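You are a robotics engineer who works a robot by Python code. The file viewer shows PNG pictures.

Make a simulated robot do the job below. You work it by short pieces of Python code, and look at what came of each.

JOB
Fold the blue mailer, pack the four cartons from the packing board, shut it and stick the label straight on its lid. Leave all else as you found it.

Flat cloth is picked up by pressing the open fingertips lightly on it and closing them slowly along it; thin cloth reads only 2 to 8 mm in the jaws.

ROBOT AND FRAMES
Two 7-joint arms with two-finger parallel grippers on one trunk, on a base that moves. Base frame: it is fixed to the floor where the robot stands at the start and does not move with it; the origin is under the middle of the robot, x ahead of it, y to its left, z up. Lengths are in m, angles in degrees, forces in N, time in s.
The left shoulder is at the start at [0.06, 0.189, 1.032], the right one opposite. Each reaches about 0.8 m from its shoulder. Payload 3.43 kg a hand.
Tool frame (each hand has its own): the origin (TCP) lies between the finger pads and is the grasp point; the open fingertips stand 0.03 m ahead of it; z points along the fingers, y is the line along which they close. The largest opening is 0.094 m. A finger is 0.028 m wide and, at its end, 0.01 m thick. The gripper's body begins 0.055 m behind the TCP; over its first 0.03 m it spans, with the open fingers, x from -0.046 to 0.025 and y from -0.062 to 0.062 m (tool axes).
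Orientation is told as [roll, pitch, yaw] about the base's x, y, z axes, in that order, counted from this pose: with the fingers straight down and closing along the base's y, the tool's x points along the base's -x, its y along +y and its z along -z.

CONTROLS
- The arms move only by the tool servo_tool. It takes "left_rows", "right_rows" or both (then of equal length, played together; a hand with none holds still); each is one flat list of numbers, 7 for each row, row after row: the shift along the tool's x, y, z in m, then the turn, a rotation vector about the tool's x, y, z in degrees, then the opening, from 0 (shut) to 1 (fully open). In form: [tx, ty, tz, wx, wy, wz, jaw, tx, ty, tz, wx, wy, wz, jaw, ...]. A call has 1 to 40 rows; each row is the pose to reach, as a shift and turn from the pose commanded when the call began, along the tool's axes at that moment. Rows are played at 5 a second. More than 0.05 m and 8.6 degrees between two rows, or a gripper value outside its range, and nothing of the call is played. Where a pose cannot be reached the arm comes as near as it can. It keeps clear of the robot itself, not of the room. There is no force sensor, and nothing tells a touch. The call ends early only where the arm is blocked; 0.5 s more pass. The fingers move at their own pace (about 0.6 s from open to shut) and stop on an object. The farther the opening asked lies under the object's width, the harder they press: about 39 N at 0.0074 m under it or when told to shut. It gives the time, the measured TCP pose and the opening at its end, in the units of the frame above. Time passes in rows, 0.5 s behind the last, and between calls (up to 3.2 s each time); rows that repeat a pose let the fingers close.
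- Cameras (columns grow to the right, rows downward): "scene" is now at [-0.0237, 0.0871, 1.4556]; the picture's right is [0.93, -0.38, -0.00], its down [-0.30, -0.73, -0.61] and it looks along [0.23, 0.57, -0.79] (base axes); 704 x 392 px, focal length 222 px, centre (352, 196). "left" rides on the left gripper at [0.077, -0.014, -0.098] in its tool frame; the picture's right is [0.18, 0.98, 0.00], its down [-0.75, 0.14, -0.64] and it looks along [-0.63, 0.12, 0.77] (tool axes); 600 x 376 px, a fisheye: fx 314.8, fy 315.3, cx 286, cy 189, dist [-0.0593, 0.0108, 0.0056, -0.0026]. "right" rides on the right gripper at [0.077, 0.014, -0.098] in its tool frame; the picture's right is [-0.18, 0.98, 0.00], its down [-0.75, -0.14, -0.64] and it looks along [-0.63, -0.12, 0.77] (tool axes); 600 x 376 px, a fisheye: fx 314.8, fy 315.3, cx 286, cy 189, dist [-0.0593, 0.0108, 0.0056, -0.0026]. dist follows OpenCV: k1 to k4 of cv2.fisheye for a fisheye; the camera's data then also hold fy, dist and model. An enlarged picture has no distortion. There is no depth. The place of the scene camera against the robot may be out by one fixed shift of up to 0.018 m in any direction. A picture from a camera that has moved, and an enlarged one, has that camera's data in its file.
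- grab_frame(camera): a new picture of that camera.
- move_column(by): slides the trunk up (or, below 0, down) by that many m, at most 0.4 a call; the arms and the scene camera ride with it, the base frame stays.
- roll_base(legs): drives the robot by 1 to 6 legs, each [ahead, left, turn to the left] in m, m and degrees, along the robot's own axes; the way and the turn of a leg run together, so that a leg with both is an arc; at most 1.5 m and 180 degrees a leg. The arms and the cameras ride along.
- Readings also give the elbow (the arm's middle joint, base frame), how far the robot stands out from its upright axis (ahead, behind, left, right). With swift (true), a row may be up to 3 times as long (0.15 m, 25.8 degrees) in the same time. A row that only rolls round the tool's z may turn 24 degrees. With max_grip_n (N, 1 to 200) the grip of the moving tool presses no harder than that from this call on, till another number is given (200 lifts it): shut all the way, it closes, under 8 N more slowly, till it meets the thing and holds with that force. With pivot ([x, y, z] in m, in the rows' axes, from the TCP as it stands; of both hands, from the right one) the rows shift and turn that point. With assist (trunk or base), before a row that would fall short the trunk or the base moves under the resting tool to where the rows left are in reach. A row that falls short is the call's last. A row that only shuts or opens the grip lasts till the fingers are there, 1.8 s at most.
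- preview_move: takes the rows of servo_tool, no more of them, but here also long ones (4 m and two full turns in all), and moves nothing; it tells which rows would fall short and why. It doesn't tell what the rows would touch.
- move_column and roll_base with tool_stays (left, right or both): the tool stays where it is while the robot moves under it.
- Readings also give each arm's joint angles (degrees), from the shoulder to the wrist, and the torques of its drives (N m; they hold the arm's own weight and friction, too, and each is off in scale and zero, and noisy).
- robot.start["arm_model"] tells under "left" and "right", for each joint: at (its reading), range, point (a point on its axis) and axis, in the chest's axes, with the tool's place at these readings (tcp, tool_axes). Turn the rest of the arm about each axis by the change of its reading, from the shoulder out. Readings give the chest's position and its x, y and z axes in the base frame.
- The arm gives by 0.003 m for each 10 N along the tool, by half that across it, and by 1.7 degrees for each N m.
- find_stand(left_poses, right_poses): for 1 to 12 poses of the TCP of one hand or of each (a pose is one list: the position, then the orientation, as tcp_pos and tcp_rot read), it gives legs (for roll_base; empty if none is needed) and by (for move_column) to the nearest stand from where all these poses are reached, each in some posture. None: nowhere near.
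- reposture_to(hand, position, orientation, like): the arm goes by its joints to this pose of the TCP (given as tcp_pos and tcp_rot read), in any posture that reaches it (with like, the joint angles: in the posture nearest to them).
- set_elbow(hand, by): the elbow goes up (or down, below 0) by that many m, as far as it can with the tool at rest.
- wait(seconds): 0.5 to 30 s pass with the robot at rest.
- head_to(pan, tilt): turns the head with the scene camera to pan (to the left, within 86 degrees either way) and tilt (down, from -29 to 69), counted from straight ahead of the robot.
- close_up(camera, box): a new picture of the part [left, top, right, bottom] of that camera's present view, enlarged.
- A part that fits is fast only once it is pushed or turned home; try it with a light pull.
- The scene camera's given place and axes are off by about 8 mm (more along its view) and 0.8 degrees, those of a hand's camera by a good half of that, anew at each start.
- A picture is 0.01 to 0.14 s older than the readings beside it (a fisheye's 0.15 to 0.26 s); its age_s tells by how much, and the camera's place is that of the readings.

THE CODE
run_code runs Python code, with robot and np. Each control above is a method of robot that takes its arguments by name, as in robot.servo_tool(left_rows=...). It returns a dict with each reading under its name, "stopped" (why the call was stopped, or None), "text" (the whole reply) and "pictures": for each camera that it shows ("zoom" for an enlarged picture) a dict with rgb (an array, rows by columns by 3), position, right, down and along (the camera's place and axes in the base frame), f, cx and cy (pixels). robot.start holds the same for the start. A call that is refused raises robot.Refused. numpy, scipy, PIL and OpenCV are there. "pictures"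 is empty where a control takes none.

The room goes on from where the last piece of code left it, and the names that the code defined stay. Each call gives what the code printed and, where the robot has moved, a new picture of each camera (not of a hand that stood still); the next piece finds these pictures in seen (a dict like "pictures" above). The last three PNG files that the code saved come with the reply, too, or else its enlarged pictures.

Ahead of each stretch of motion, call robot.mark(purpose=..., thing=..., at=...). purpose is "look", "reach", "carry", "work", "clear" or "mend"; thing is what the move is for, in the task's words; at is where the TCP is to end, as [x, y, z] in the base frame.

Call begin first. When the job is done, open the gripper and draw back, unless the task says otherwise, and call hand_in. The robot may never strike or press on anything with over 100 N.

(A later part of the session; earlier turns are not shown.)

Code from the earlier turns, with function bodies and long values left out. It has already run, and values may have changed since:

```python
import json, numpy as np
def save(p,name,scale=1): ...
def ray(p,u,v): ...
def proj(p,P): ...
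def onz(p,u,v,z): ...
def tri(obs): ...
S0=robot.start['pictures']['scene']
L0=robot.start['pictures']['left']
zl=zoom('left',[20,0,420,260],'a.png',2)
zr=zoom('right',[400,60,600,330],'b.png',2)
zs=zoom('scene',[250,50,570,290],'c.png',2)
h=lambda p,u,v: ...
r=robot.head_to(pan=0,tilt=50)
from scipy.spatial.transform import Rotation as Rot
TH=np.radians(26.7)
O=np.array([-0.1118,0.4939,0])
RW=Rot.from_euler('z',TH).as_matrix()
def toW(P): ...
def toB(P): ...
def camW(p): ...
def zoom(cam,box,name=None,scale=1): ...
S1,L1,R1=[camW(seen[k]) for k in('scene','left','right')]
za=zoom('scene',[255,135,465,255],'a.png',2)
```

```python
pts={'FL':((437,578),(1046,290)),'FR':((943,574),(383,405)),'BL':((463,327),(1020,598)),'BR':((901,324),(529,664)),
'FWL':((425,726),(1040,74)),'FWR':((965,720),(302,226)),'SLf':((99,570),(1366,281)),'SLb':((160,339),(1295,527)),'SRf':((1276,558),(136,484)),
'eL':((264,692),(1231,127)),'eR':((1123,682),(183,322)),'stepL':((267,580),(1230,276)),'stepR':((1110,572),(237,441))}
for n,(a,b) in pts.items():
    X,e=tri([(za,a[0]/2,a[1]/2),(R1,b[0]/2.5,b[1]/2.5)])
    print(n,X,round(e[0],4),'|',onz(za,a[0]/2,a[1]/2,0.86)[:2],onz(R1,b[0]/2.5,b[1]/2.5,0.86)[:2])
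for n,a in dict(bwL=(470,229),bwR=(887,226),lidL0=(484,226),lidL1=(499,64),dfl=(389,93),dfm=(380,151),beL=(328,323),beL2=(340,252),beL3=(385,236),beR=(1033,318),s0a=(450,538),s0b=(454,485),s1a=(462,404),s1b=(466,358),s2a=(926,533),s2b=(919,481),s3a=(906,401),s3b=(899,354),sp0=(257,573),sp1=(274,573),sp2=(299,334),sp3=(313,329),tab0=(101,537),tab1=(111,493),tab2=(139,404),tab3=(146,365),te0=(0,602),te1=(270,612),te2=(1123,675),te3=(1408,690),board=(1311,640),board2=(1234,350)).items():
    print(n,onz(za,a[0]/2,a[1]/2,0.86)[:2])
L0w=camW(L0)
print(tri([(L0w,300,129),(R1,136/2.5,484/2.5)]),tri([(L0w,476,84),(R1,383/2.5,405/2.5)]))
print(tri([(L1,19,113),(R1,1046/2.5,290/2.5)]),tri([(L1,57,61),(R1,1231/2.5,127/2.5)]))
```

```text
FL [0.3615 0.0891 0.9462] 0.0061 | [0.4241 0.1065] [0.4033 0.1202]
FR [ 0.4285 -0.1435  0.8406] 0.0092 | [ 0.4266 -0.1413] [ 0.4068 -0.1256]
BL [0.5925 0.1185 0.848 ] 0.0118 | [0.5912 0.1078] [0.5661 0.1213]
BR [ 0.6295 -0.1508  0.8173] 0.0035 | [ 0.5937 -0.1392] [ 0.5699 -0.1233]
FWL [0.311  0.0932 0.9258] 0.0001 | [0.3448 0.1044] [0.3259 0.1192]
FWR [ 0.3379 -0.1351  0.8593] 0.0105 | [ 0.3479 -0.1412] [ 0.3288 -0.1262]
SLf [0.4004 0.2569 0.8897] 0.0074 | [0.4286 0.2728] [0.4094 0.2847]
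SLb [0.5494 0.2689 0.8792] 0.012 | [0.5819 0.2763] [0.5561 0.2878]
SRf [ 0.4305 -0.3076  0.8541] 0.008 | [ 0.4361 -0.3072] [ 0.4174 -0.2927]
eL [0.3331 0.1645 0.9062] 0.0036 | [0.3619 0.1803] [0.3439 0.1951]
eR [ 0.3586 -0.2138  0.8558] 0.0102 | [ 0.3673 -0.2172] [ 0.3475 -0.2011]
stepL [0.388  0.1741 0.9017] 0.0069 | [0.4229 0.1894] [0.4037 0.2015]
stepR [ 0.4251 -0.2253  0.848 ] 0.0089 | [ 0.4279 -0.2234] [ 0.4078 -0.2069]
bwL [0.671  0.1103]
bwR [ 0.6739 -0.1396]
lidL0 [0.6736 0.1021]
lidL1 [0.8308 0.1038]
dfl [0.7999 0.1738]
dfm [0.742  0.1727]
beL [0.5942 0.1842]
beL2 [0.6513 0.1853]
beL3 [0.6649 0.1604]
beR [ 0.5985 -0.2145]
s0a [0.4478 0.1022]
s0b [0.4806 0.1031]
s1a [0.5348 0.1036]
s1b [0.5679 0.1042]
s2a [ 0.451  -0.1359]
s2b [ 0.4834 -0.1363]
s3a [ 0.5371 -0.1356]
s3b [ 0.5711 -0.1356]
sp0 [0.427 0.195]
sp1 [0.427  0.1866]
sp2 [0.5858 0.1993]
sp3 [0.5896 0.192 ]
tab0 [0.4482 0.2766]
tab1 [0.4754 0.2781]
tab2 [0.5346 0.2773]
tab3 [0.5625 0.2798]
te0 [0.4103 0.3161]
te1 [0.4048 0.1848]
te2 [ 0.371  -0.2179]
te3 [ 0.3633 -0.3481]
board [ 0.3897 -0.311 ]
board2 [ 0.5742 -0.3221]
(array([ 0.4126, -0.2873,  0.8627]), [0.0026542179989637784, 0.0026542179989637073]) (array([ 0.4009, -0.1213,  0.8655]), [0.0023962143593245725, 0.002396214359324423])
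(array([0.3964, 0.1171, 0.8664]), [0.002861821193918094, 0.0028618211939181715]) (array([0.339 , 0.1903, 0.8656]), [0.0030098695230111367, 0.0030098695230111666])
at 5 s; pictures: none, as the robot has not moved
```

```python
from scipy.optimize import least_squares
AM=robot.start['arm_model']
R0m=np.diag([-1.,1,-1])
def rv(axis,deg):
    a=np.asarray(axis,float); return Rot.from_rotvec(a/np.linalg.norm(a)*np.radians(deg)).as_matrix()
X_,Y_,Z_=np.eye(3)
def rodr(a,t):
    K=np.array([[0,-a[2],a[1]],[a[2],0,-a[0]],[-a[1],a[0],0]]); return np.eye(3)+np.sin(t)*K+(1-np.cos(t))*K@K
MD={}
for s in('left','right'):
    m=AM[s]; MD[s]=dict(at=np.array(m['at']),lo=np.array(m['range'])[:,0],hi=np.array(m['range'])[:,1],pt=np.array(m['point']),ax=np.array(m['axis'])/np.linalg.norm(m['axis'],axis=1)[:,None],tcp=np.array(m['tcp']),R=np.array(m['tool_axes']).T)
def fk(s,q,full=False):
    m=MD[s]; R=np.eye(3); t=np.zeros(3); P=[];A=[]
    for i in range(7):
        P.append(R@m['pt'][i]+t); A.append(R@m['ax'][i])
        Ri=rodr(m['ax'][i],np.radians(q[i]-m['at'][i])); t=t+R@(m['pt'][i]-Ri@m['pt'][i]); R=R@Ri
    p=R@m['tcp']+t; Rt=R@m['R']
    return (p,Rt,np.array(P),np.array(A)) if full else (p,Rt)
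def ik(s,p,R,chest,q0,it=60):
    # chest=(x,y,z,yawdeg) in W
    Rc=rv(Z_,chest[3]) if len(chest)>3 else np.eye(3)
    pc=Rc.T@(np.asarray(p)-np.array(chest[:3])); Rg=Rc.T@R; m=MD[s]; q=np.array(q0,float)
    for k in range(it):
        pp,RR,P,A=fk(s,q,True)
        e=np.r_[pc-pp,0.2*Rot.from_matrix(Rg@RR.T).as_rotvec()]
        if np.linalg.norm(e)<2e-4: break
        J=np.vstack([np.cross(A,pp-P).T,0.2*A.T]); free=np.ones(7,bool)
        for _ in range(3):
            Jf=J*free; dq=Jf.T@np.linalg.solve(Jf@Jf.T+1e-4*np.eye(6),e)
            bad=((q>=m['hi']-1e-6)&(dq>0))|((q<=m['lo']+1e-6)&(dq<0))
            if not (bad&free).any(): break
            free&=~bad
        dq=np.degrees(dq); dq*=min(1,15/max(np.abs(dq).max(),1e-9)); q=np.clip(q+dq,m['lo'],m['hi'])
    return q,np.linalg.norm(e)
def mkR(z,x=None,y=None):
    z=np.asarray(z,float); z=z/np.linalg.norm(z)
    if x is not None:
        x=np.asarray(x,float); x=x-z*(x@z); x/=np.linalg.norm(x); y=np.cross(z,x)
    else:
        y=np.asarray(y,float); y=y-z*(y@z); y/=np.linalg.norm(y); x=np.cross(y,z)
    return np.stack([x,y,z],1)
def about(pose,pt,axis,deg):
    Q=rv(axis,deg); return (np.asarray(pt)+Q@(pose[0]-np.asarray(pt)),Q@pose[1])
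def interp(a,b,t):
    return (a[0]+(b[0]-a[0])*t, Rot.from_rotvec(Rot.from_matrix(b[1]@a[1].T).as_rotvec()*t).as_matrix()@a[1])
def track(s,poses,chest,q0,pr=False):
    q=np.array(q0,float); out=[]
    for P in poses:
        q,e=ik(s,P[0],P[1],chest,q); out.append((q.copy(),e))
        if pr: print(P[0],q.round(),round(e,4))
    return out
qR=np.array(AM['right']['at']); qL=np.array(AM['left']['at'])
startR=(np.array([0.35,0.013,0.991]),R0m)
for bx in (0,0.07):
 for zc in (1.03,1.15,1.25,1.35):
  for yaw in (0,20,40):
    d=rv(Z_,yaw)@X_
    G=(np.array([0.35,-0.06,0.864])-0.03*d,mkR(d,x=rv(Z_,yaw)@-Y_))
    st=(startR[0]+[0,0,zc-1.03],R0m)
    path=[interp(st,G,t) for t in np.linspace(0,1,12)]+[about(G,[0.40,0,0.864],Y_,a) for a in range(0,131,10)]
    o=track('right',path,(bx,0,zc),qR)
    print(bx,zc,yaw,'pinch',o[11][0].round(),round(o[11][1],3),'ok to',[a for a,(q,e) in zip(range(0,131,10),o[12:]) if e<0.002][-1:], 'fails',[a for a,(q,e) in zip(range(0,131,10),o[12:]) if e>=0.002])
```

```text
0 1.03 0 pinch [ -57.  -18.   77.  110. -113.   55.   76.] 0.11 ok to [90] fails [0, 10, 20, 100, 110, 120, 130]
0 1.03 20 pinch [ -34.  -18.   69.  123. -163.   55.   88.] 0.115 ok to [130] fails [0, 10, 20, 30, 40, 50]
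0 1.03 40 pinch [ -37.  -18.   68.  125. -164.   55.   84.] 0.134 ok to [130] fails [0, 10, 20, 30, 40, 50, 60]
0 1.15 0 pinch [ -60.   -2.   95.   83. -109.   55.   82.] 0.126 ok to [100] fails [0, 10, 20, 30, 110, 120, 130]
0 1.15 20 pinch [ -35.  -14.   95.   98. -162.   55.   89.] 0.134 ok to [130] fails [0, 10, 20, 30, 40, 50, 60]
0 1.15 40 pinch [ -38.  -16.   95.  100. -164.   55.   84.] 0.151 ok to [130] fails [0, 10, 20, 30, 40, 50, 60]
0 1.25 0 pinch [ -64.   36.   95.   48. -101.   55.   83.] 0.134 ok to [80] fails [0, 10, 20, 30, 90, 100, 110, 120, 130]
0 1.25 20 pinch [ -45.   29.   95.   60. -144.   55.   89.] 0.153 ok to [130] fails [0, 10, 20, 30, 40, 50, 60, 70]
0 1.25 40 pinch [ -37.   27.   95.   63. -164.   55.   84.] 0.17 ok to [130] fails [0, 10, 20, 30, 40, 50, 60, 70]
0 1.35 0 pinch [ -55.   78.   95.    2. -118.   55.   83.] 0.12 ok to [80] fails [0, 10, 20, 30, 40, 90, 100, 110, 120, 130]
0 1.35 20 pinch [ -37.   80.   95.    2. -157.   55.   87.] 0.133 ok to [130] fails [0, 10, 20, 30, 40, 50, 60, 70]
0 1.35 40 pinch [ -37.   81.   95.    2. -164.   55.   84.] 0.15 ok to [130] fails [0, 10, 20, 30, 40, 50, 60, 70]
0.07 1.03 0 pinch [-129.   73.   23.  147.  -73.   55.  149.] 0.075 ok to [100] fails [0, 10, 20, 30, 110, 120, 130]
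0.07 1.03 20 pinch [ -79.  -18.   63.  134. -108.   55.   83.] 0.131 ok to [130] fails [0, 10, 20, 30, 40, 50, 60]
0.07 1.03 40 pinch [ -45.  -18.   51.  147. -164.   55.   87.] 0.142 ok to [130] fails [0, 10, 20, 30, 40, 50, 60]
0.07 1.15 0 pinch [-129.  109.  -16.  147.  -77.   55.  149.] 0.073 ok to [110] fails [0, 10, 20, 30, 120, 130]
0.07 1.15 20 pinch [-129.  105.   -7.  143.  -86.   55.  156.] 0.098 ok to [] fails [0, 10, 20, 30, 40, 50, 60, 70, 80, 90, 100, 110, 120, 130]
0.07 1.15 40 pinch [ -45.  -18.   95.  108. -164.   55.   87.] 0.16 ok to [130] fails [0, 10, 20, 30, 40, 50, 60, 70]
0.07 1.25 0 pinch [-129.  115.   -6.  124.  -74.   55.  142.] 0.078 ok to [90] fails [0, 10, 20, 30, 40, 100, 110, 120, 130]
0.07 1.25 20 pinch [-129.  116.   -4.  127.  -84.   55.  148.] 0.09 ok to [130] fails [0, 10, 20, 30, 40, 50, 60, 70, 80, 90]
0.07 1.25 40 pinch [-129.   56.   95.   71.  -96.   55.  135.] 0.14 ok to [130] fails [0, 10, 20, 30, 40, 50, 60, 70, 80, 90, 100]
0.07 1.35 0 pinch [-129.  133.  -17.  109.  -72.   55.  133.] 0.088 ok to [100] fails [0, 10, 20, 30, 40, 50, 60, 80, 90, 110, 120, 130]
0.07 1.35 20 pinch [-129.  134.  -19.  114.  -83.   55.  139.] 0.096 ok to [] fails [0, 10, 20, 30, 40, 50, 60, 70, 80, 90, 100, 110, 120, 130]
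0.07 1.35 40 pinch [-129.   88.   73.   58.  -92.   55.  130.] 0.136 ok to [] fails [0, 10, 20, 30, 40, 50, 60, 70, 80, 90, 100, 110, 120, 130]
at 5 s; pictures: none, as the robot has not moved
```

```python
m=MD['left']; az=np.radians(m['at'][0]); hv=np.array([np.cos(az),np.sin(az),0])
def pl(v): return np.hypot(v@hv,v[2]),np.degrees(np.arctan2(v@hv,v[2]))
l1,a1=pl(m['pt'][2]-m['pt'][1]); l2,a2=pl(m['pt'][3]-m['pt'][2]); l3,a3=pl(m['pt'][5]-m['pt'][3])
o1=a1-m['at'][1]; o2=a2-m['at'][1:3].sum(); o3=a3-m['at'][1:4].sum(); l4=np.linalg.norm(m['tcp']-m['pt'][5])
PHI=np.arange(20,260,2.0)
def aik(s,p,R,chest):
    Rc=rv(Z_,chest[3]) if len(chest)>3 else np.eye(3)
    p=Rc.T@(np.asarray(p)-np.array(chest[:3])); R=Rc.T@R
    sg=1 if s=='left' else -1
    w=p-l4*R[:,2]-np.array([0.0591,sg*0.189,0]); A=np.arctan2(w[1],w[0]); r=np.hypot(w[0],w[1])
    ph=np.radians(PHI); ex=r-l3*np.sin(ph+np.radians(o3)); ez=w[2]-l3*np.cos(ph+np.radians(o3))
    d=np.hypot(ex,ez); c=(d*d-l1*l1-l2*l2)/(2*l1*l2); ok=np.abs(c)<=1; out=[]
    hh=np.array([np.cos(A),np.sin(A),0]); n=np.array([-np.sin(A),np.cos(A),0])
    f=np.sin(ph)[:,None]*hh+np.cos(ph)[:,None]*Z_; g=np.cross(n,f)
    z=R[:,2]
    for e in(1,-1):
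        b=e*np.arccos(np.clip(c,-1,1)); t1=np.arctan2(ex,ez)-np.arctan2(l2*np.sin(b),l1+l2*np.cos(b))
        q2=np.degrees(t1)-o1; q3=np.degrees(t1+b)-o2-q2; q4=PHI-q2-q3
        for w_ in(1,-1):
            q6=w_*np.degrees(np.arccos(np.clip(f@z,-1,1)))
            t5=np.arctan2(w_*(n@z)*np.ones(len(ph)),w_*(g@z))   # turn about f
            n6=np.cos(t5)[:,None]*n+np.sin(t5)[:,None]*np.cross(f,n)
            t7=np.arctan2(np.cross(n6,R[:,1])@z,n6@R[:,1])
            Q=np.stack([np.full(len(ph),sg*np.degrees(A)),q2,q3,q4,-sg*np.degrees(t5),q6,-np.degrees(t7)],1)
            mm=MD[s]; mar=np.minimum(Q-mm['lo'],mm['hi']-Q).min(1)
            out.append(Q[ok&(mar>=-0.3)])
    return np.vstack(out)
for s in('left','right'):
    for q in ([20,30,20,80,40,-30,50],[-20,50,40,60,-70,30,-100]):
        p,R=fk(s,q); Q=aik(s,p,R,(0,0,0)); print(s,q,Q[np.abs(Q-q).sum(1).argmin()].round(1))
def dp(s,poses,chest,q0=None,maxstep=35,pr=False):
    # cheapest continuous joint path; returns (n reached, path)
    prev=None if q0 is None else np.array([q0],float); cost=None if q0 is None else np.zeros(1); hist=[]
    for i,P in enumerate(poses):
        ch=chest[i] if isinstance(chest,list) else chest
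        Q=aik(s,P[0],P[1],ch)
        if len(Q)==0: break
        mm=MD[s]; mar=np.minimum(Q-mm['lo'],mm['hi']-Q).min(1); pen=np.maximum(0,8-mar)*3
        if prev is None: c=pen; bk=np.zeros(len(Q),int)
        else:
            D=np.abs(Q[:,None]-prev[None]); T=(D**2).sum(2)/20+np.where(D.max(2)>maxstep,1e6,0)+cost[None]
            bk=T.argmin(1); c=T.min(1)+pen
            if c.min()>1e6: break
        hist.append((Q,bk)); prev=Q; cost=c
    if not hist: return 0,[]
    k=cost.argmin(); path=[]
    for Q,bk in hist[::-1]: path.append(Q[k]); k=bk[k]
    path=path[::-1]
    if pr:
        for P,q in zip(poses,path): print(P[0],q.round())
    return len(hist),path
for bx in (0,0.07):
 for zc in (1.03,1.13,1.23,1.33):
  for yaw in (0,20,40,55):
    d=rv(Z_,yaw)@X_
    G=(np.array([0.35,-0.06,0.864])-0.03*d,mkR(d,x=rv(Z_,yaw)@-Y_))
    path=[about(G,[0.40,0,0.864],Y_,a) for a in range(0,131,5)]
    n,pp=dp('right',path,(bx,0,zc))
    print(bx,zc,yaw,'ok to',(n-1)*5, pp[0].round() if n else None, pp[-1].round() if n else None)
```

```text
left [20, 30, 20, 80, 40, -30, 50] [ 19.8  30.   19.7  80.3  40.2 -30.1  49.9]
left [-20, 50, 40, 60, -70, 30, -100] [-20.1  50.1  39.7  60.2 -70.   30.1 -99.9]
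right [20, 30, 20, 80, 40, -30, 50] [ 20.1  30.2  19.8  80.1  39.8 -29.9 -50.3]
right [-20, 50, 40, 60, -70, 30, -100] [-19.9  49.9  40.2  59.9 -70.1  29.9  99.9]
0 1.03 0 ok to 60 [-67.  24.  72. 108.  68. -99.  68.] [-33.   2.  14. 137.  98. -16. 159.]
0 1.03 20 ok to 130 [ -35.    9.   93.  105.   16. -115.   83.] [  -5.   45.   17.   60. -156.  -96.  -97.]
0 1.03 40 ok to 130 [  11.   14.   84.  105.  -54. -105.  109.] [   3.   39.   26.   65. -142.  -91.  -88.]
0 1.03 55 ok to 130 [ 22.  10.  86.  94. -77. -92. 100.] [   8.   38.   30.   70. -130.  -90.  -80.]
0 1.13 0 ok to 70 [ -67.   63.   52.  101.   71. -104.   56.] [-28.  28.   3. 137.  58. -11. 121.]
0 1.13 20 ok to -5 None None
0 1.13 40 ok to 130 [  11.   43.   86.   79.  -55. -107.  113.] [   3.   57.   15.   70. -141.  -82.  -81.]
0 1.13 55 ok to 130 [ 22.  39.  86.  71. -78. -94. 106.] [   8.   54.   26.   68. -130.  -83.  -73.]
0 1.23 0 ok to 80 [ -67.   82.   53.   75.   69. -101.   62.] [-24.  41.  14. 118.  52.  -5. 118.]
0 1.23 20 ok to 130 [ -35.   69.   93.   42.   16. -113.   84.] [  -5.   72.   17.   49. -156.  -81.  -91.]
0 1.23 40 ok to 130 [  11.   71.   82.   51.  -54. -105.  109.] [   3.   68.   27.   48. -141.  -80.  -80.]
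0 1.23 55 ok to 130 [ 22.  68.  81.  45. -78. -93. 104.] [   8.   73.   23.   56. -130.  -81.  -69.]
0 1.33 0 ok to 115 [-67. 112.  30.  62.  68. -99.  68.] [-16.  76.  13.  61.   8.  54.  80.]
0 1.33 20 ok to 130 [ -35.  103.   71.   24.   15. -107.   85.] [  -5.   97.    7.   33. -156.  -83.  -91.]
0 1.33 40 ok to 130 [  11.  102.   66.   28.  -52. -100.  103.] [   3.   94.   17.   32. -141.  -82.  -81.]
0 1.33 55 ok to 130 [ 22. 101.  67.  15. -77. -91.  94.] [   8.   96.   21.   29. -130.  -84.  -74.]
0.07 1.03 0 ok to 60 [-96.  20.  77. 107.  96. -87.  66.] [-45.  -9.  18. 145. 100. -21. 150.]
0.07 1.03 20 ok to 25 [ -90.   25.   85.  112.   75. -103.   50.] [-62. -10.  68. 144.  37. -84.  67.]
0.07 1.03 40 ok to 130 [  28.   24.   86.  112.  -74. -104.  130.] [   3.   34.   15.   94. -141.  -80.  -80.]
0.07 1.03 55 ok to 130 [ 36.  12.  87. 105. -91. -89. 114.] [   9.   28.   30.   91. -131.  -82.  -71.]
0.07 1.13 0 ok to 75 [-96.  50.  74.  86.  95. -87.  60.] [-33.  15.  18. 138.  72.  -9. 130.]
0.07 1.13 20 ok to 130 [ -90.   54.   83.   87.   75. -104.   48.] [  -6.   49.   12.   87. -155.  -72.  -87.]
0.07 1.13 40 ok to 130 [  28.   54.   84.   86.  -74. -105.  132.] [   3.   43.   27.   84. -140.  -73.  -73.]
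0.07 1.13 55 ok to 130 [ 36.  45.  85.  81. -91. -89. 120.] [   9.   39.   43.   76. -130.  -77.  -64.]
0.07 1.23 0 ok to 120 [-96.  86.  46.  81.  95. -87.  56.] [-17.  55.  15.  86.  11.  53.  81.]
0.07 1.23 20 ok to 130 [ -90.   80.   77.   61.   74. -102.   54.] [  -6.   65.   11.   80. -153.  -65.  -83.]
0.07 1.23 40 ok to 130 [  28.   78.   82.   56.  -72. -103.  124.] [   3.   63.   21.   78. -138.  -67.  -67.]
0.07 1.23 55 ok to 130 [ 36.  72.  80.  54. -91. -89. 116.] [   9.   62.   33.   72. -128.  -72.  -58.]
0.07 1.33 0 ok to 120 [-96. 110.  37.  57.  96. -87.  66.] [-17.  69.  20.  70.  11.  49.  82.]
0.07 1.33 20 ok to 130 [-90. 108.  62.  38.  72. -99.  63.] [  -6.   77.   22.   56. -153.  -65.  -83.]
0.07 1.33 40 ok to 130 [ 28. 107.  67.  32. -70. -99. 114.] [   3.   77.   32.   51. -138.  -68.  -69.]
0.07 1.33 55 ok to 130 [ 36. 102.  68.  26. -91. -90. 106.] [   9.   81.   33.   49. -129.  -73.  -60.]
at 5 s; pictures: none, as the robot has not moved
```

```python
import inspect
_aik=aik
def aik(s,p,R,chest):
    Q=_aik(s,p,R,chest)
    if s=='right': Q[:,6]*=-1
    return Q
zc1=zoom('scene',[262,180,332,250],'a.png',2)
zc2=zoom('scene',[382,180,452,250],'b.png',2)
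zc3=zoom('scene',[295,125,345,190],'c.png',2)
print(zc1['f'],zc2['f'],zc3['f'])
```

```text
1241.1 1241.1 1336.6
at 5 s; pictures: a.png, b.png, c.png
```

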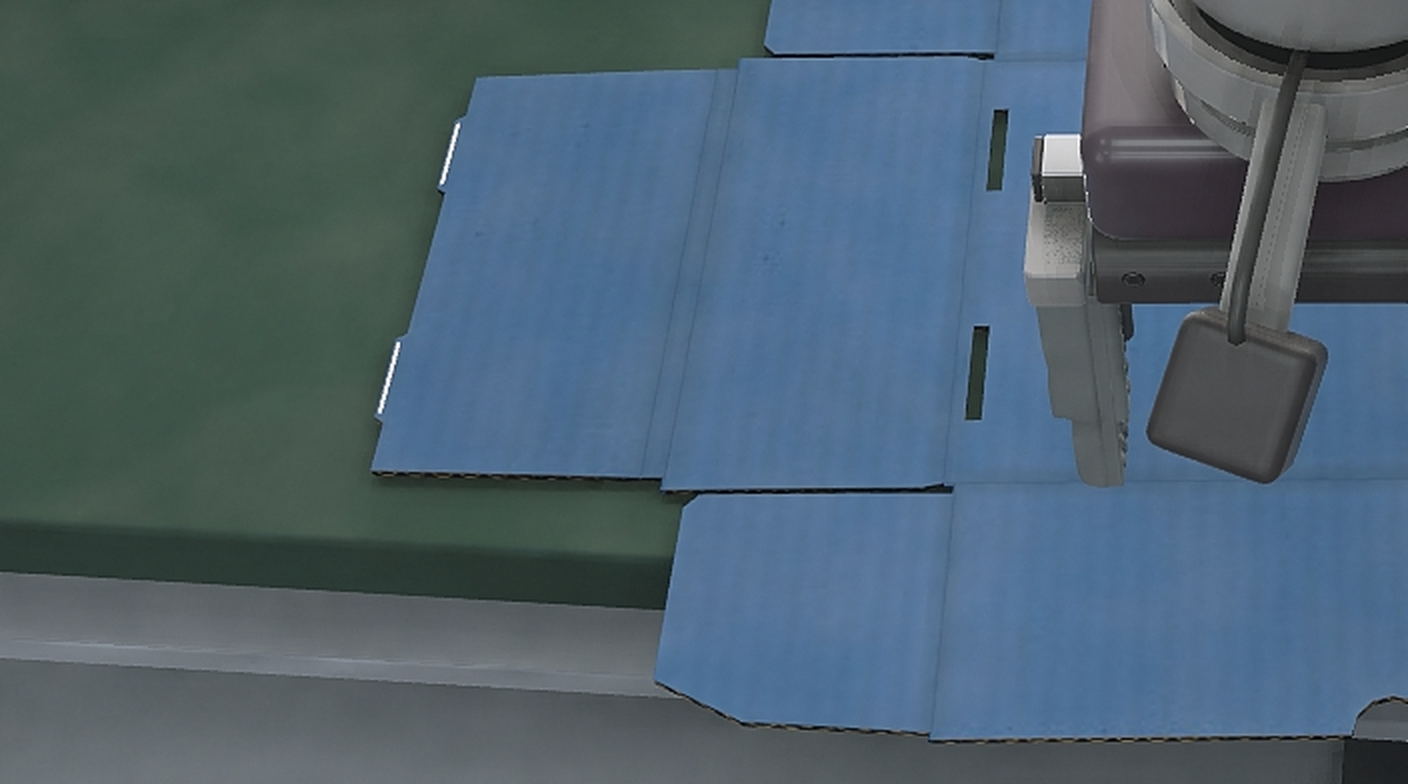

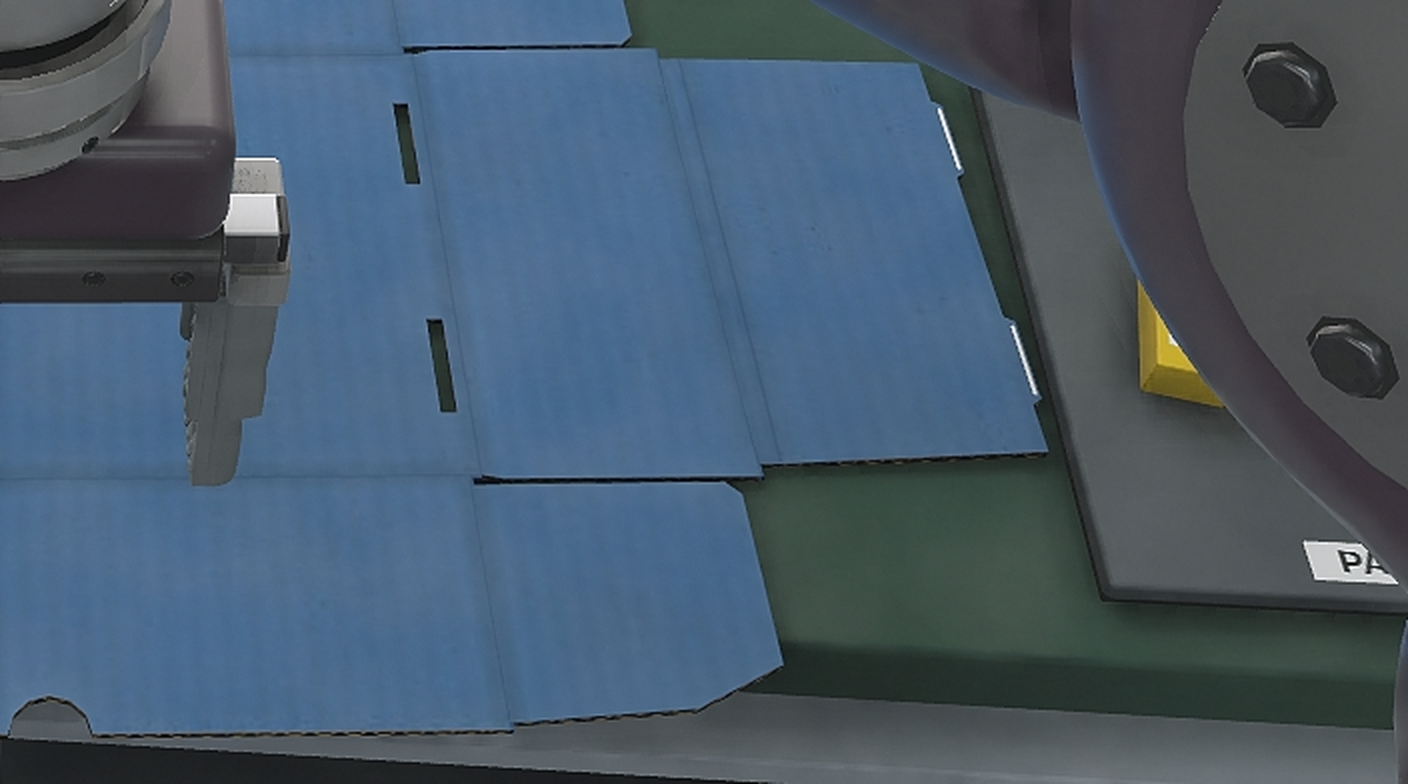

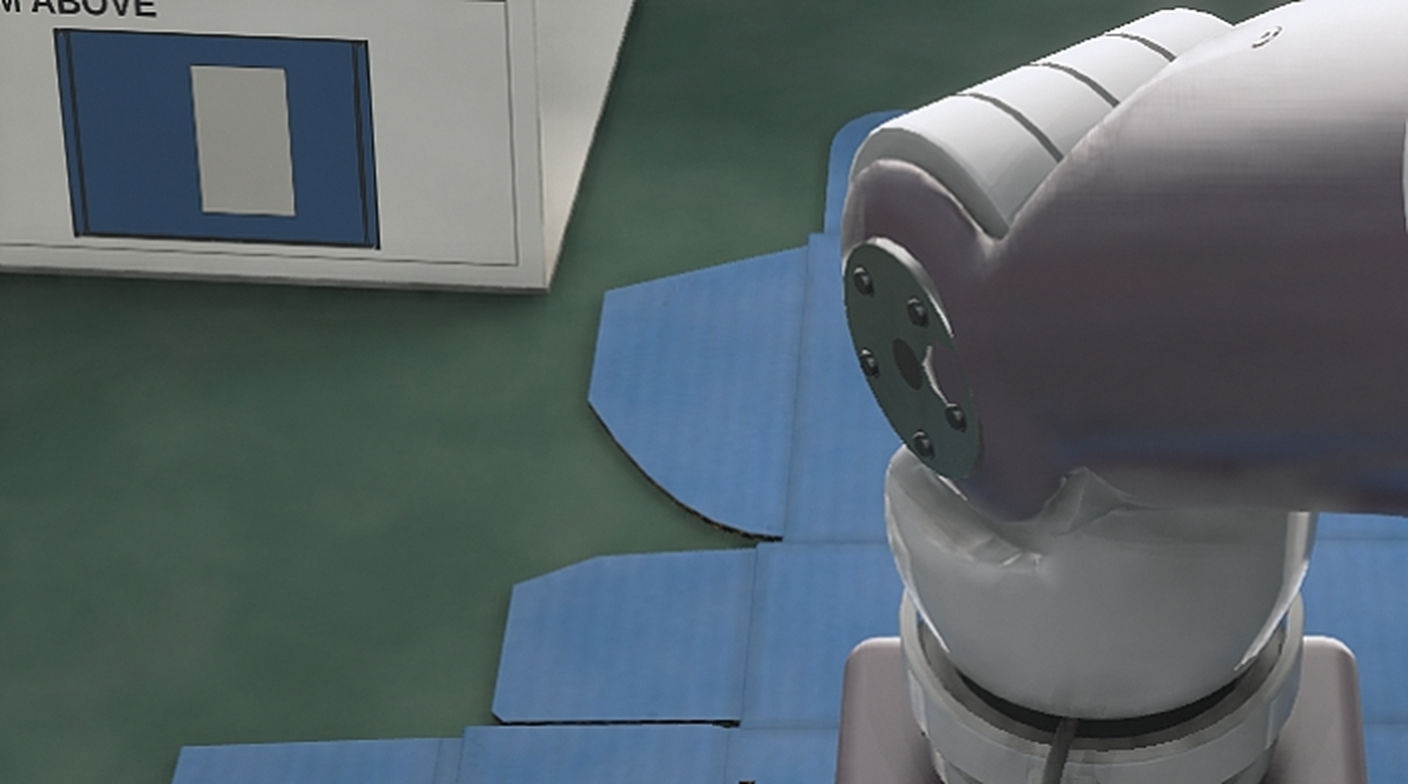

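```python
def poseW(r,s):
    p=toW(r[s+'_tcp_pos']); R=RW.T@Rot.from_euler('xyz',r[s+'_tcp_rot'],degrees=True).as_matrix()@R0m
    return p,R
last=r
PR1=poseW(last,'right'); PL1=poseW(last,'left'); print(PR1,PL1)
for cam,P in((R1,PR1),(L1,PL1)):
    print('cam in tool',P[1].T@(cam['position']-P[0]))
    for y in(-0.047,0.047):
        print([ (proj(cam,P[0]+P[1]@[x,y,0.03])[0]*2.5).round() for x in(0.014,-0.014)])
for y in(0.057,0.047):
    print('L finger',[ (proj(zc1,PR1[0]+PR1[1]@[x,y,0.03])[0]*2).round() for x in(0.014,0.01)],'R finger',[ (proj(zc2,PR1[0]+PR1[1]@[x,-y,0.03])[0]*2).round() for x in(0.014,0.01)])
zr1=zoom('right',[150,90,450,250],'a.png',2)
zl1=zoom('left',[130,80,430,250],'b.png',2)
zs4=zoom('scene',[170,175,240,235],'c.png',2)
for cam,P in((zr1,PR1),(zl1,PL1),(zs4,PL1)):
    for y in(-0.047,0.047):
        print([ (proj(cam,P[0]+P[1]@[x,y,0.03])[0]*2).round() for x in(0.014,-0.014)])
```

```text
(array([0.3501, 0.0126, 0.9907]), array([[-1.    , -0.    , -0.0017],
       [-0.    ,  1.    , -0.0017],
       [ 0.0017, -0.0017, -1.    ]])) (array([0.3354, 0.402 , 0.9949]), array([[-1.    , -0.    , -0.0035],
       [ 0.    ,  1.    , -0.0017],
       [ 0.0035, -0.0017, -1.    ]]))
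cam in tool [ 0.0761  0.0161 -0.0988]
[array([457., 333.]), array([503., 444.])]
[array([945., 251.]), array([949., 376.])]
cam in tool [ 0.0781 -0.0152 -0.0988]
[array([481., 259.]), array([478., 383.])]
[array([967., 340.]), array([921., 449.])]
L finger [array([1026.,  571.]), array([1027.,  556.])] R finger [array([174., 571.]), array([174., 556.])]
L finger [array([1069.,  571.]), array([1070.,  556.])] R finger [array([131., 571.]), array([131., 556.])]
[array([154., 477.]), array([229., 640.])]
[array([872., 352.]), array([870., 541.])]
[array([285., 387.]), array([288., 572.])]
[array([994., 509.]), array([920., 668.])]
[array([802., 785.]), array([859., 662.])]
[array([317., 785.]), array([389., 662.])]
at 5 s; pictures: a.png, b.png, c.png
```

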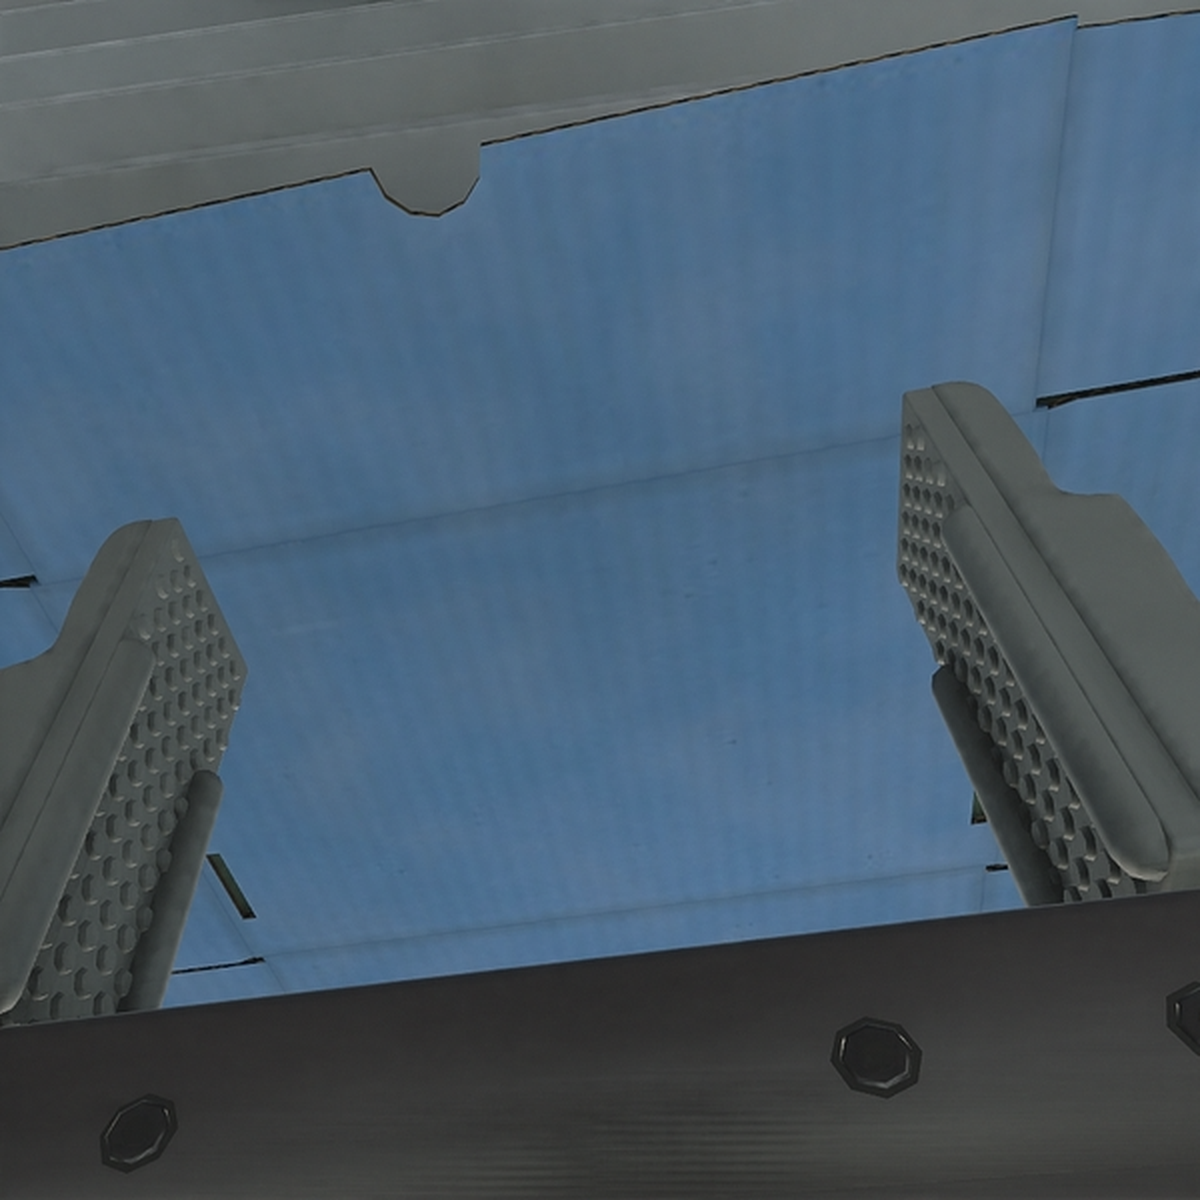

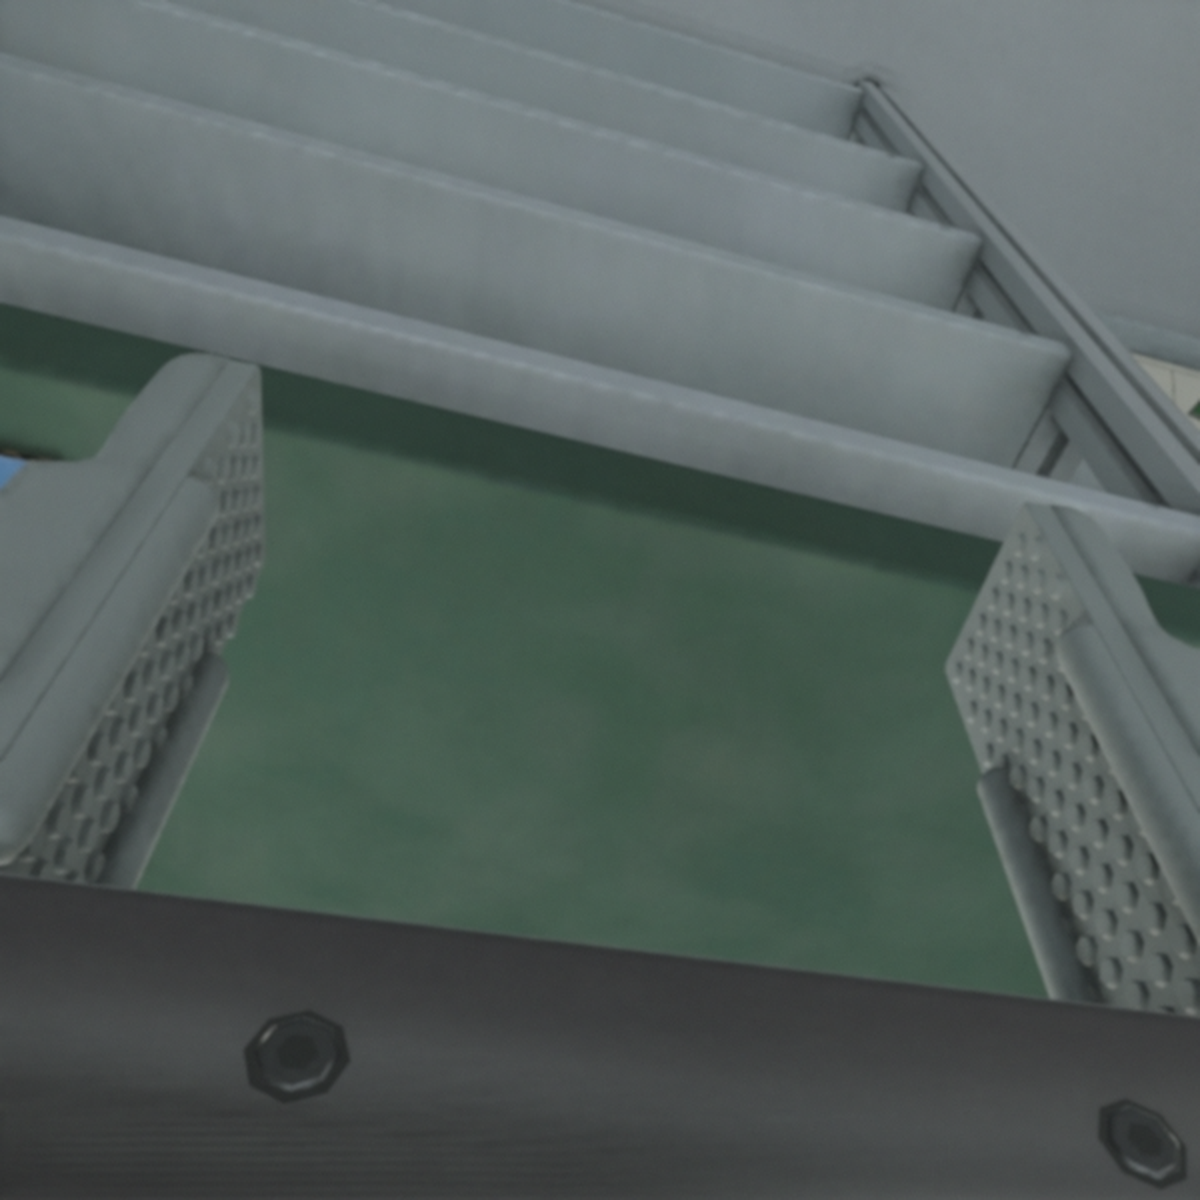

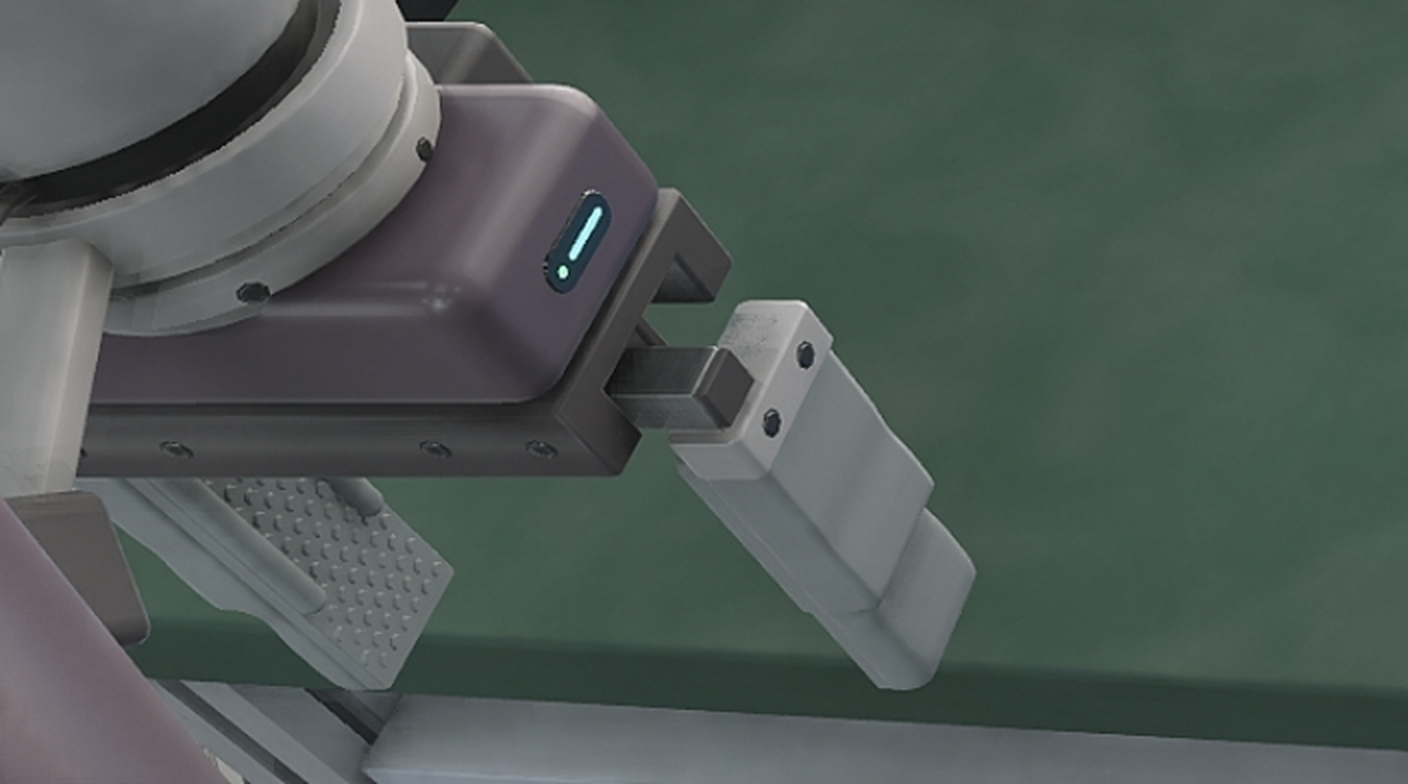

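```python
def corr(p,c):
    # c: shift (right,down,along) and turn (deg) in the camera's own axes
    A=np.stack([p['right'],p['down'],p['along']],1); U,_,Vt=np.linalg.svd(A); A=U@Vt
    q=dict(p); q['position']=np.asarray(p['position'])+A@c[:3]
    B=A@Rot.from_rotvec(np.radians(c[3:])).as_matrix(); q['right'],q['down'],q['along']=B.T
    return q
OBS=[]  # (camname, cam, u, v, point)   point: name or ('tip',pose,sx,sy,halfgap) or ('tool',pose,name)
def ob(cn,cam,sc,u,v,pt,w=1.0): OBS.append((cn,{k:v_ for k,v_ in cam.items() if k!='rgb'},u/sc,v/sc,pt,w))
g=0.047
ob('scene',zs4,2,453,572,('tip',PL1,-1,1,g)); ob('scene',zs4,2,390,689,('tip',PL1,1,1,g))
ob('scene',zc1,2,1123,485,('tip',PR1,1,1,g)); ob('scene',zc2,2,192,484,('tip',PR1,1,-1,g))
for (u,v,sx,sy) in((176,517,1,-1),(247,672,-1,-1),(904,391,1,1),(899,581,-1,1)): ob('right',zr1,2,u,v,('tip',PR1,sx,sy,g))
for (u,v,sx,sy) in((259,366,1,-1),(263,563,-1,-1),(1025,503,1,1),(946,667,-1,1)): ob('left',zl1,2,u,v,('tip',PL1,sx,sy,g))
ob('right',zr1,2,138,1133,('tool',PR1,'scA'),.5);ob('right',zr1,2,877,1057,('tool',PR1,'scB'),.5)
ob('left',zl1,2,297,1056,('tool',PL1,'scA'),.5);ob('left',zl1,2,1142,1144,('tool',PL1,'scB'),.5)
ob('scene',zs4,2,177,449,('tool',PL1,'scB'));ob('scene',zs4,2,435,449,('tool',PL1,'scA'))
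ob('scene',zc1,2,1223,279,('tool',PR1,'scB'));ob('scene',zc2,2,94,279,('tool',PR1,'scA'))
sc={'FL':(zc1,952,485),'FR':(zc2,474,477),'BL':(zc1,993,52),'BR':(zc2,404,46),'FWL':(zc1,930,739),'FWR':(zc2,513,730),'SLf':(zc1,372,470),'SLb':(zc1,477,77),'SRf':(zc2,1048,451),'SRb':(zc2,920,64),
 'eL':(zc1,655,682),'eR':(zc2,784,664),'stepL':(zc1,662,490),'stepR':(zc2,763,476),'nL':(zc2,9,735),'nR':(zc2,92,733)}
for n,(c,u,v) in sc.items(): ob('scene',c,2,u,v,'p_'+n)
for n,(u,v) in dict(FL=(1037,403),FR=(37,580),BL=(987,868),BR=(264,960),FWL=(1077,16),nL=(481,144),nR=(371,169)).items(): ob('right',zr1,2,u,v,'p_'+n)
for n in('FWR','SLf','SLb','SRf','eL','eR','stepL','stepR'): ob('right',R1,2.5,*pts[n][1],'p_'+n)
for n,(u,v) in dict(SRf=(300,129),SRb=(332,241),FR=(476,84),eR=(392,30),stepR=(395,98)).items(): ob('left',L0w,1,u,v,'p_'+n,.7)
ob('left',camW(zl),2,915,711,'p_SRf');ob('left',camW(zl),2,976,918,'p_SRb');ob('left',camW(zl),2,1102,647,'p_stepR');ob('left',camW(zl),2,1114,485,'p_eR')
for n,(u,v) in dict(FL=(19,113),eL=(56,60)).items(): ob('left',L1,1,u,v,'p_'+n,.5)
ob('left',camW(zl),2,424,718,'bc');ob('right',camW(zr),2,830,540,'bc')
ob('left',camW(zl),2,879,617,'bl');ob('scene',zc2,2,1103,592,'bl');ob('right',R1,2.5,88,408,'bl')
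CAL={k:np.zeros(6) for k in('scene','left','right')}; PT={}
def ba(pr=True):
    global CAL,PT,ZT,FW
    names=sorted({o[4] for o in OBS if isinstance(o[4],str)}); tn=sorted({o[4][2] for o in OBS if o[4][0]=='tool'})
    x0=[np.zeros(18),[0.865,0.013,0.03]]
    for n in names:
        oo=[(o[1],o[2],o[3]) for o in OBS if o[4]==n]
        x0.append(onz(*oo[0],0.865) if(n.startswith('p_') or len(oo)<2) else tri(oo)[0])
    for n in tn: x0.append([0.025,-0.02 if n=='scA' else 0.02,-0.06])
    x0=np.concatenate(x0)
    def res(x,det=False):
        C=dict(scene=x[:6],left=x[6:12],right=x[12:18]); zt,fw,tz=x[18:21]
        P={n:x[21+3*i:24+3*i] for i,n in enumerate(names+tn)}; out=[]
        for cn,cam,u,v,pt,w in OBS:
            if isinstance(pt,str): X=P[pt]
            elif pt[0]=='tip': X=pt[1][0]+pt[1][1]@[pt[2]*fw,pt[3]*pt[4],tz]
            else: X=pt[1][0]+pt[1][1]@P[pt[2]]
            o,d=ray(corr(cam,C[cn]),u,v); e=(X-o)-d*((X-o)@d); out.append(e*w/0.001)
            if det and np.linalg.norm(e)>0.002: print('  res',cn,pt if isinstance(pt,str) else pt[0],e)
        out.append(x[:6]/[.012,.012,.014,.6,.6,.6])
        for c in(x[6:12],x[12:18]): out.append(c/[.003,.003,.007,.35,.35,.35])
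        out.append([(fw-0.013)/0.001,(tz-0.03)/0.0007])
        out.append([(P[n][2]-zt)/0.001 for n in names if n.startswith('p_')])
        return np.concatenate(out)
    s=least_squares(res,x0,x_scale='jac',loss='soft_l1',f_scale=2); x=s.x; res(x,pr)
    CAL=dict(scene=x[:6],left=x[6:12],right=x[12:18]); ZT=x[18]; FW=x[19]
    PT={n:x[21+3*i:24+3*i] for i,n in enumerate(names+tn)}
    cov=np.linalg.pinv(s.jac.T@s.jac)
    if pr: print(CAL,'zt',ZT,'+-',np.sqrt(cov[18,18]),x[19:21])
ba()
for n in PT: print(n,PT[n])
```

```text
res left p_FL [ 0.0015 -0.0005  0.0015]
{'scene': array([-0.0132,  0.0117,  0.0007, -0.7685,  0.0133,  0.1387]), 'left': array([-0.0005,  0.0003,  0.0105,  0.4255, -0.0027,  0.0036]), 'right': array([-0.0038, -0.0054,  0.0018, -0.3141,  0.2289,  0.2258])} zt 0.8586491234397196 +- 0.001425334641850043 [0.0135 0.0298]
bc [ 0.3505 -0.4997  0.8619]
bl [ 0.3665 -0.2919  0.857 ]
p_BL [0.5639 0.1193 0.8585]
p_BR [ 0.5661 -0.1236  0.8587]
p_FL [0.4004 0.1176 0.8585]
p_FR [ 0.4027 -0.125   0.8588]
p_FWL [0.3235 0.1162 0.8586]
p_FWR [ 0.3255 -0.1254  0.8587]
p_SLb [0.5531 0.2836 0.859 ]
p_SLf [0.4064 0.2812 0.8586]
p_SRb [ 0.5581 -0.2881  0.8585]
p_SRf [ 0.4118 -0.2886  0.8587]
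p_eL [0.3405 0.1909 0.8586]
p_eR [ 0.3444 -0.1993  0.8588]
p_nL [0.3244 0.0063 0.8586]
p_nR [ 0.3249 -0.0155  0.8587]
p_stepL [0.4002 0.1984 0.8585]
p_stepR [ 0.4036 -0.2058  0.8586]
scA [ 0.0236 -0.0214 -0.0626]
scB [ 0.0237  0.0215 -0.0629]
at 5 s; pictures: none, as the robot has not moved
```

```python
BC=np.array([0.4833,-0.0029,ZT]); BR_=rv(Z_,0.55)
def loc(c,u,v,z=None): return BR_.T@(onz(corr(c,CAL['scene']),u/2,v/2,ZT if z is None else z)-BC)
for n,a in dict(sideCreaseF=(zc1,945,480),sideCreaseB=(zc1,982,62),frontCrease=(zc1,1300,480),frontCreaseR=(zc2,300,476),backCrease=(zc1,1040,61),earCrease=(zc1,941,610),slotF0=(zc1,965,420),slotF1=(zc1,982,419),slotF2=(zc1,990,326),slotB0=(zc1,986,191),slotB2=(zc1,1008,110),
 sp1=(zc1,665,470),sp2=(zc1,642,470),outB=(zc1,740,59),innB=(zc1,738,69),innF=(zc1,660,477),tipF=(zc1,372,470),tipB=(zc1,477,77),tab0=(zc1,375,415),tab1=(zc1,398,339),earlow=(zc1,697,494),earlow2=(zc1,683,505),eartip=(zc1,655,682),earch=(zc1,742,722),eartop=(zc1,930,733),
 lidH=(zc3,784,540),lidF=(zc3,808,235),dustTop=(zc3,807,248),dustC=(zc3,605,292),dustM=(zc3,588,399),dust3=(zc3,650,476),dust4=(zc3,720,523),tuck0=(zc3,824,234),tuck1=(zc3,830,145),tuck2=(zc3,890,111),bear0=(zc3,492,711),bear1=(zc3,513,587),bear2=(zc3,600,556),bw=(zc3,757,543),
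 card0=(zc3,549,293),card1=(zc3,0,272),card2=(zc3,634,0),edge0=(zc1,0,522),edge1=(zc1,660,556),edge2=(zc2,790,648),edge3=(zc2,1390,675),board0=(zc2,1103,600),board1=(zc2,970,90)).items():
    print(n,loc(*a)[:2]*1000//1)
```

```text
sideCreaseF [-80. 123.]
sideCreaseB [ 77. 124.]
frontCrease [-81.  23.]
frontCreaseR [-81. -73.]
backCrease [ 77. 106.]
earCrease [-121.  121.]
slotF0 [-60. 119.]
slotF1 [-60. 114.]
slotF2 [-27. 114.]
slotB0 [ 24. 119.]
slotB2 [ 57. 115.]
sp1 [-76. 202.]
sp2 [-76. 208.]
outB [ 79. 202.]
innB [ 75. 202.]
innF [-78. 203.]
tipF [-75. 284.]
tipB [ 73. 285.]
tab0 [-56. 288.]
tab1 [-30. 287.]
earlow [-84. 192.]
earlow2 [-87. 195.]
eartip [-142.  194.]
earch [-154.  170.]
eartop [-157.  120.]
lidH [158. 112.]
lidF [312. 113.]
dustTop [304. 113.]
dustC [281. 181.]
dustM [226. 181.]
dust3 [188. 157.]
dust4 [166. 133.]
tuck0 [312. 107.]
tuck1 [364. 108.]
tuck2 [384.  87.]
bear0 [ 86. 195.]
bear1 [138. 195.]
bear2 [151. 169.]
bw [157. 120.]
card0 [281. 201.]
card1 [294. 393.]
card2 [457. 188.]
edge0 [-91. 383.]
edge1 [-104.  199.]
edge2 [-136. -199.]
edge3 [-146. -356.]
board0 [-123. -287.]
board1 [  60. -299.]
at 5 s; pictures: none, as the robot has not moved
```

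```python
BOX=(np.array([0.4815,-0.0029,0.8571]),rv(Z_,0.55))   # centre of the bottom, mid-plane
HD,HW=0.0793,0.1235
def B2W(P,box=None):
    b=BOX if box is None else box
    if isinstance(P,tuple): return (b[0]+b[1]@P[0],b[1]@P[1])
    return b[0]+b[1]@np.asarray(P,float)
def frontG(yaw,y=-0.06):
    d=rv(Z_,yaw)@X_
    return (np.array([-0.1365,y,0])-0.03*d,mkR(d,x=rv(Z_,yaw)@-Y_))
for zc in (1.03,1.12,1.18,1.24):
  for yaw in (25,30,35):
    G=frontG(yaw)
    path=[B2W(about(G,[-HD,0,0],Y_,a)) for a in range(0,126,5)]
    n,pp=dp('right',path,(0,0,zc))
    print(zc,yaw,'ok to',(n-1)*5, *[pp[i].round() for i in (0,9,18,-1) if n>18])
Gb=(np.array([0.131,0.195,0]),mkR(-Y_,x=X_))
for bx in(0.05,0.07,0.09):
  for zc in (1.03,1.12,1.18,1.24):
    bxr=about(BOX,B2W([0,-HW,0]),BOX[1][:,0],15)
    path=[B2W(about(Gb,[HD,0,0],Y_,-a),bxr) for a in range(0,121,10)]
    n,pp=dp('left',path,(bx,0,zc)); print(bx,zc,n,*[pp[i].round() for i in (0,-1) if n])
```

```text
1.03 25 ok to -5
1.03 30 ok to 125 [  -4.    9.   95.  102.  -29. -113. -102.] [ -2.  -9.  40. 140. -42. -46. -57.] [  -1.   19.    5.  117. -137.  -47.   58.] [  -1.   45.    9.   74. -150.  -87.   89.]
1.03 35 ok to 125 [   7.   13.   90.  103.  -46. -109. -108.] [  4.  -8.  44. 137. -54. -50. -52.] [   2.   13.   21.  108. -132.  -51.   53.] [   1.   38.   24.   66. -146.  -88.   87.]
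1.12 25 ok to -5
1.12 30 ok to -5
1.12 35 ok to 125 [   7.   41.   90.   79.  -47. -112. -111.] [  4.  -3.  71. 116. -47. -57. -64.] [   2.   17.   39.   99. -123.  -43.   40.] [   1.   54.   12.   74. -145.  -78.   80.]
1.18 25 ok to -5
1.18 30 ok to 125 [  -4.   57.   94.   57.  -30. -115. -104.] [ -2.   8.  78. 106. -33. -62. -72.] [  -1.   22.   44.   94. -120.  -35.   36.] [  -1.   60.   16.   65. -149.  -75.   82.]
1.18 35 ok to 125 [   7.   58.   89.   61.  -46. -110. -110.] [  4.   8.  81. 101. -44. -61. -69.] [   2.   18.   55.   85. -120.  -41.   35.] [   1.   61.   16.   67. -144.  -75.   78.]
1.24 25 ok to 125 [ -17.   75.   92.   37.   -9. -114.  -94.] [ -9.  22.  82.  94. -21. -67. -75.] [  -4.   36.   36.   96. -111.  -27.   27.] [  -3.   68.   21.   53. -152.  -74.   84.]
1.24 30 ok to 125 [  -4.   75.   89.   39.  -29. -111. -101.] [ -2.  25.  80.  93. -32. -67. -75.] [  -1.   35.   40.   92. -109.  -32.   23.] [  -1.   65.   28.   48. -149.  -75.   82.]
1.24 35 ok to 125 [   7.   76.   85.   43.  -45. -107. -107.] [  4.  26.  82.  89. -42. -66. -73.] [   2.   32.   51.   83. -111.  -38.   23.] [   1.   66.   28.   50. -144.  -75.   78.]
0.05 1.03 13 [  21.   51.   46.   20. -113. -101.  -31.] [  23.   18.   84.   12. -113. -103. -150.]
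0.05 1.12 13 [  21.   66.   37.   21. -114.  -98.  -38.] [  23.   32.   82.   10. -115.  -99. -159.]
0.05 1.18 13 [  21.   81.   21.   28. -115.  -95.  -44.] [  23.   44.   77.    9. -116.  -97. -165.]
0.05 1.24 13 [  21.  103.    4.   19. -114.  -97.  -40.] [  23.   59.   69.    6. -116.  -95. -168.]
0.07 1.03 13 [  22.   44.   51.   25. -114. -100.  -35.] [  24.   12.   85.   21. -115. -103. -154.]
0.07 1.12 13 [  22.   59.   45.   24. -115.  -97.  -42.] [  24.   26.   85.   17. -116.  -98. -163.]
0.07 1.18 13 [  22.   72.   35.   24. -115.  -95.  -46.] [  24.   39.   83.   10. -117.  -96. -167.]
0.07 1.24 13 [  22.   90.   19.   25. -115.  -94.  -48.] [  24.   54.   76.    6. -117.  -95. -170.]
0.09 1.03 13 [  23.   38.   55.   32. -115.  -99.  -39.] [  25.    6.   85.   31. -116. -102. -158.]
0.09 1.12 13 [  23.   52.   54.   24. -116.  -96.  -44.] [  25.   20.   90.   20. -117.  -98. -165.]
0.09 1.18 13 [  23.   66.   46.   22. -116.  -95.  -48.] [  25.   34.   89.   12. -118.  -96. -169.]
0.09 1.24 12 [  23.   83.   26.   32. -116.  -92.  -53.] [  25.   49.   77.   14. -118.  -93. -164.]
at 5 s; pictures: none, as the robot has not moved
```

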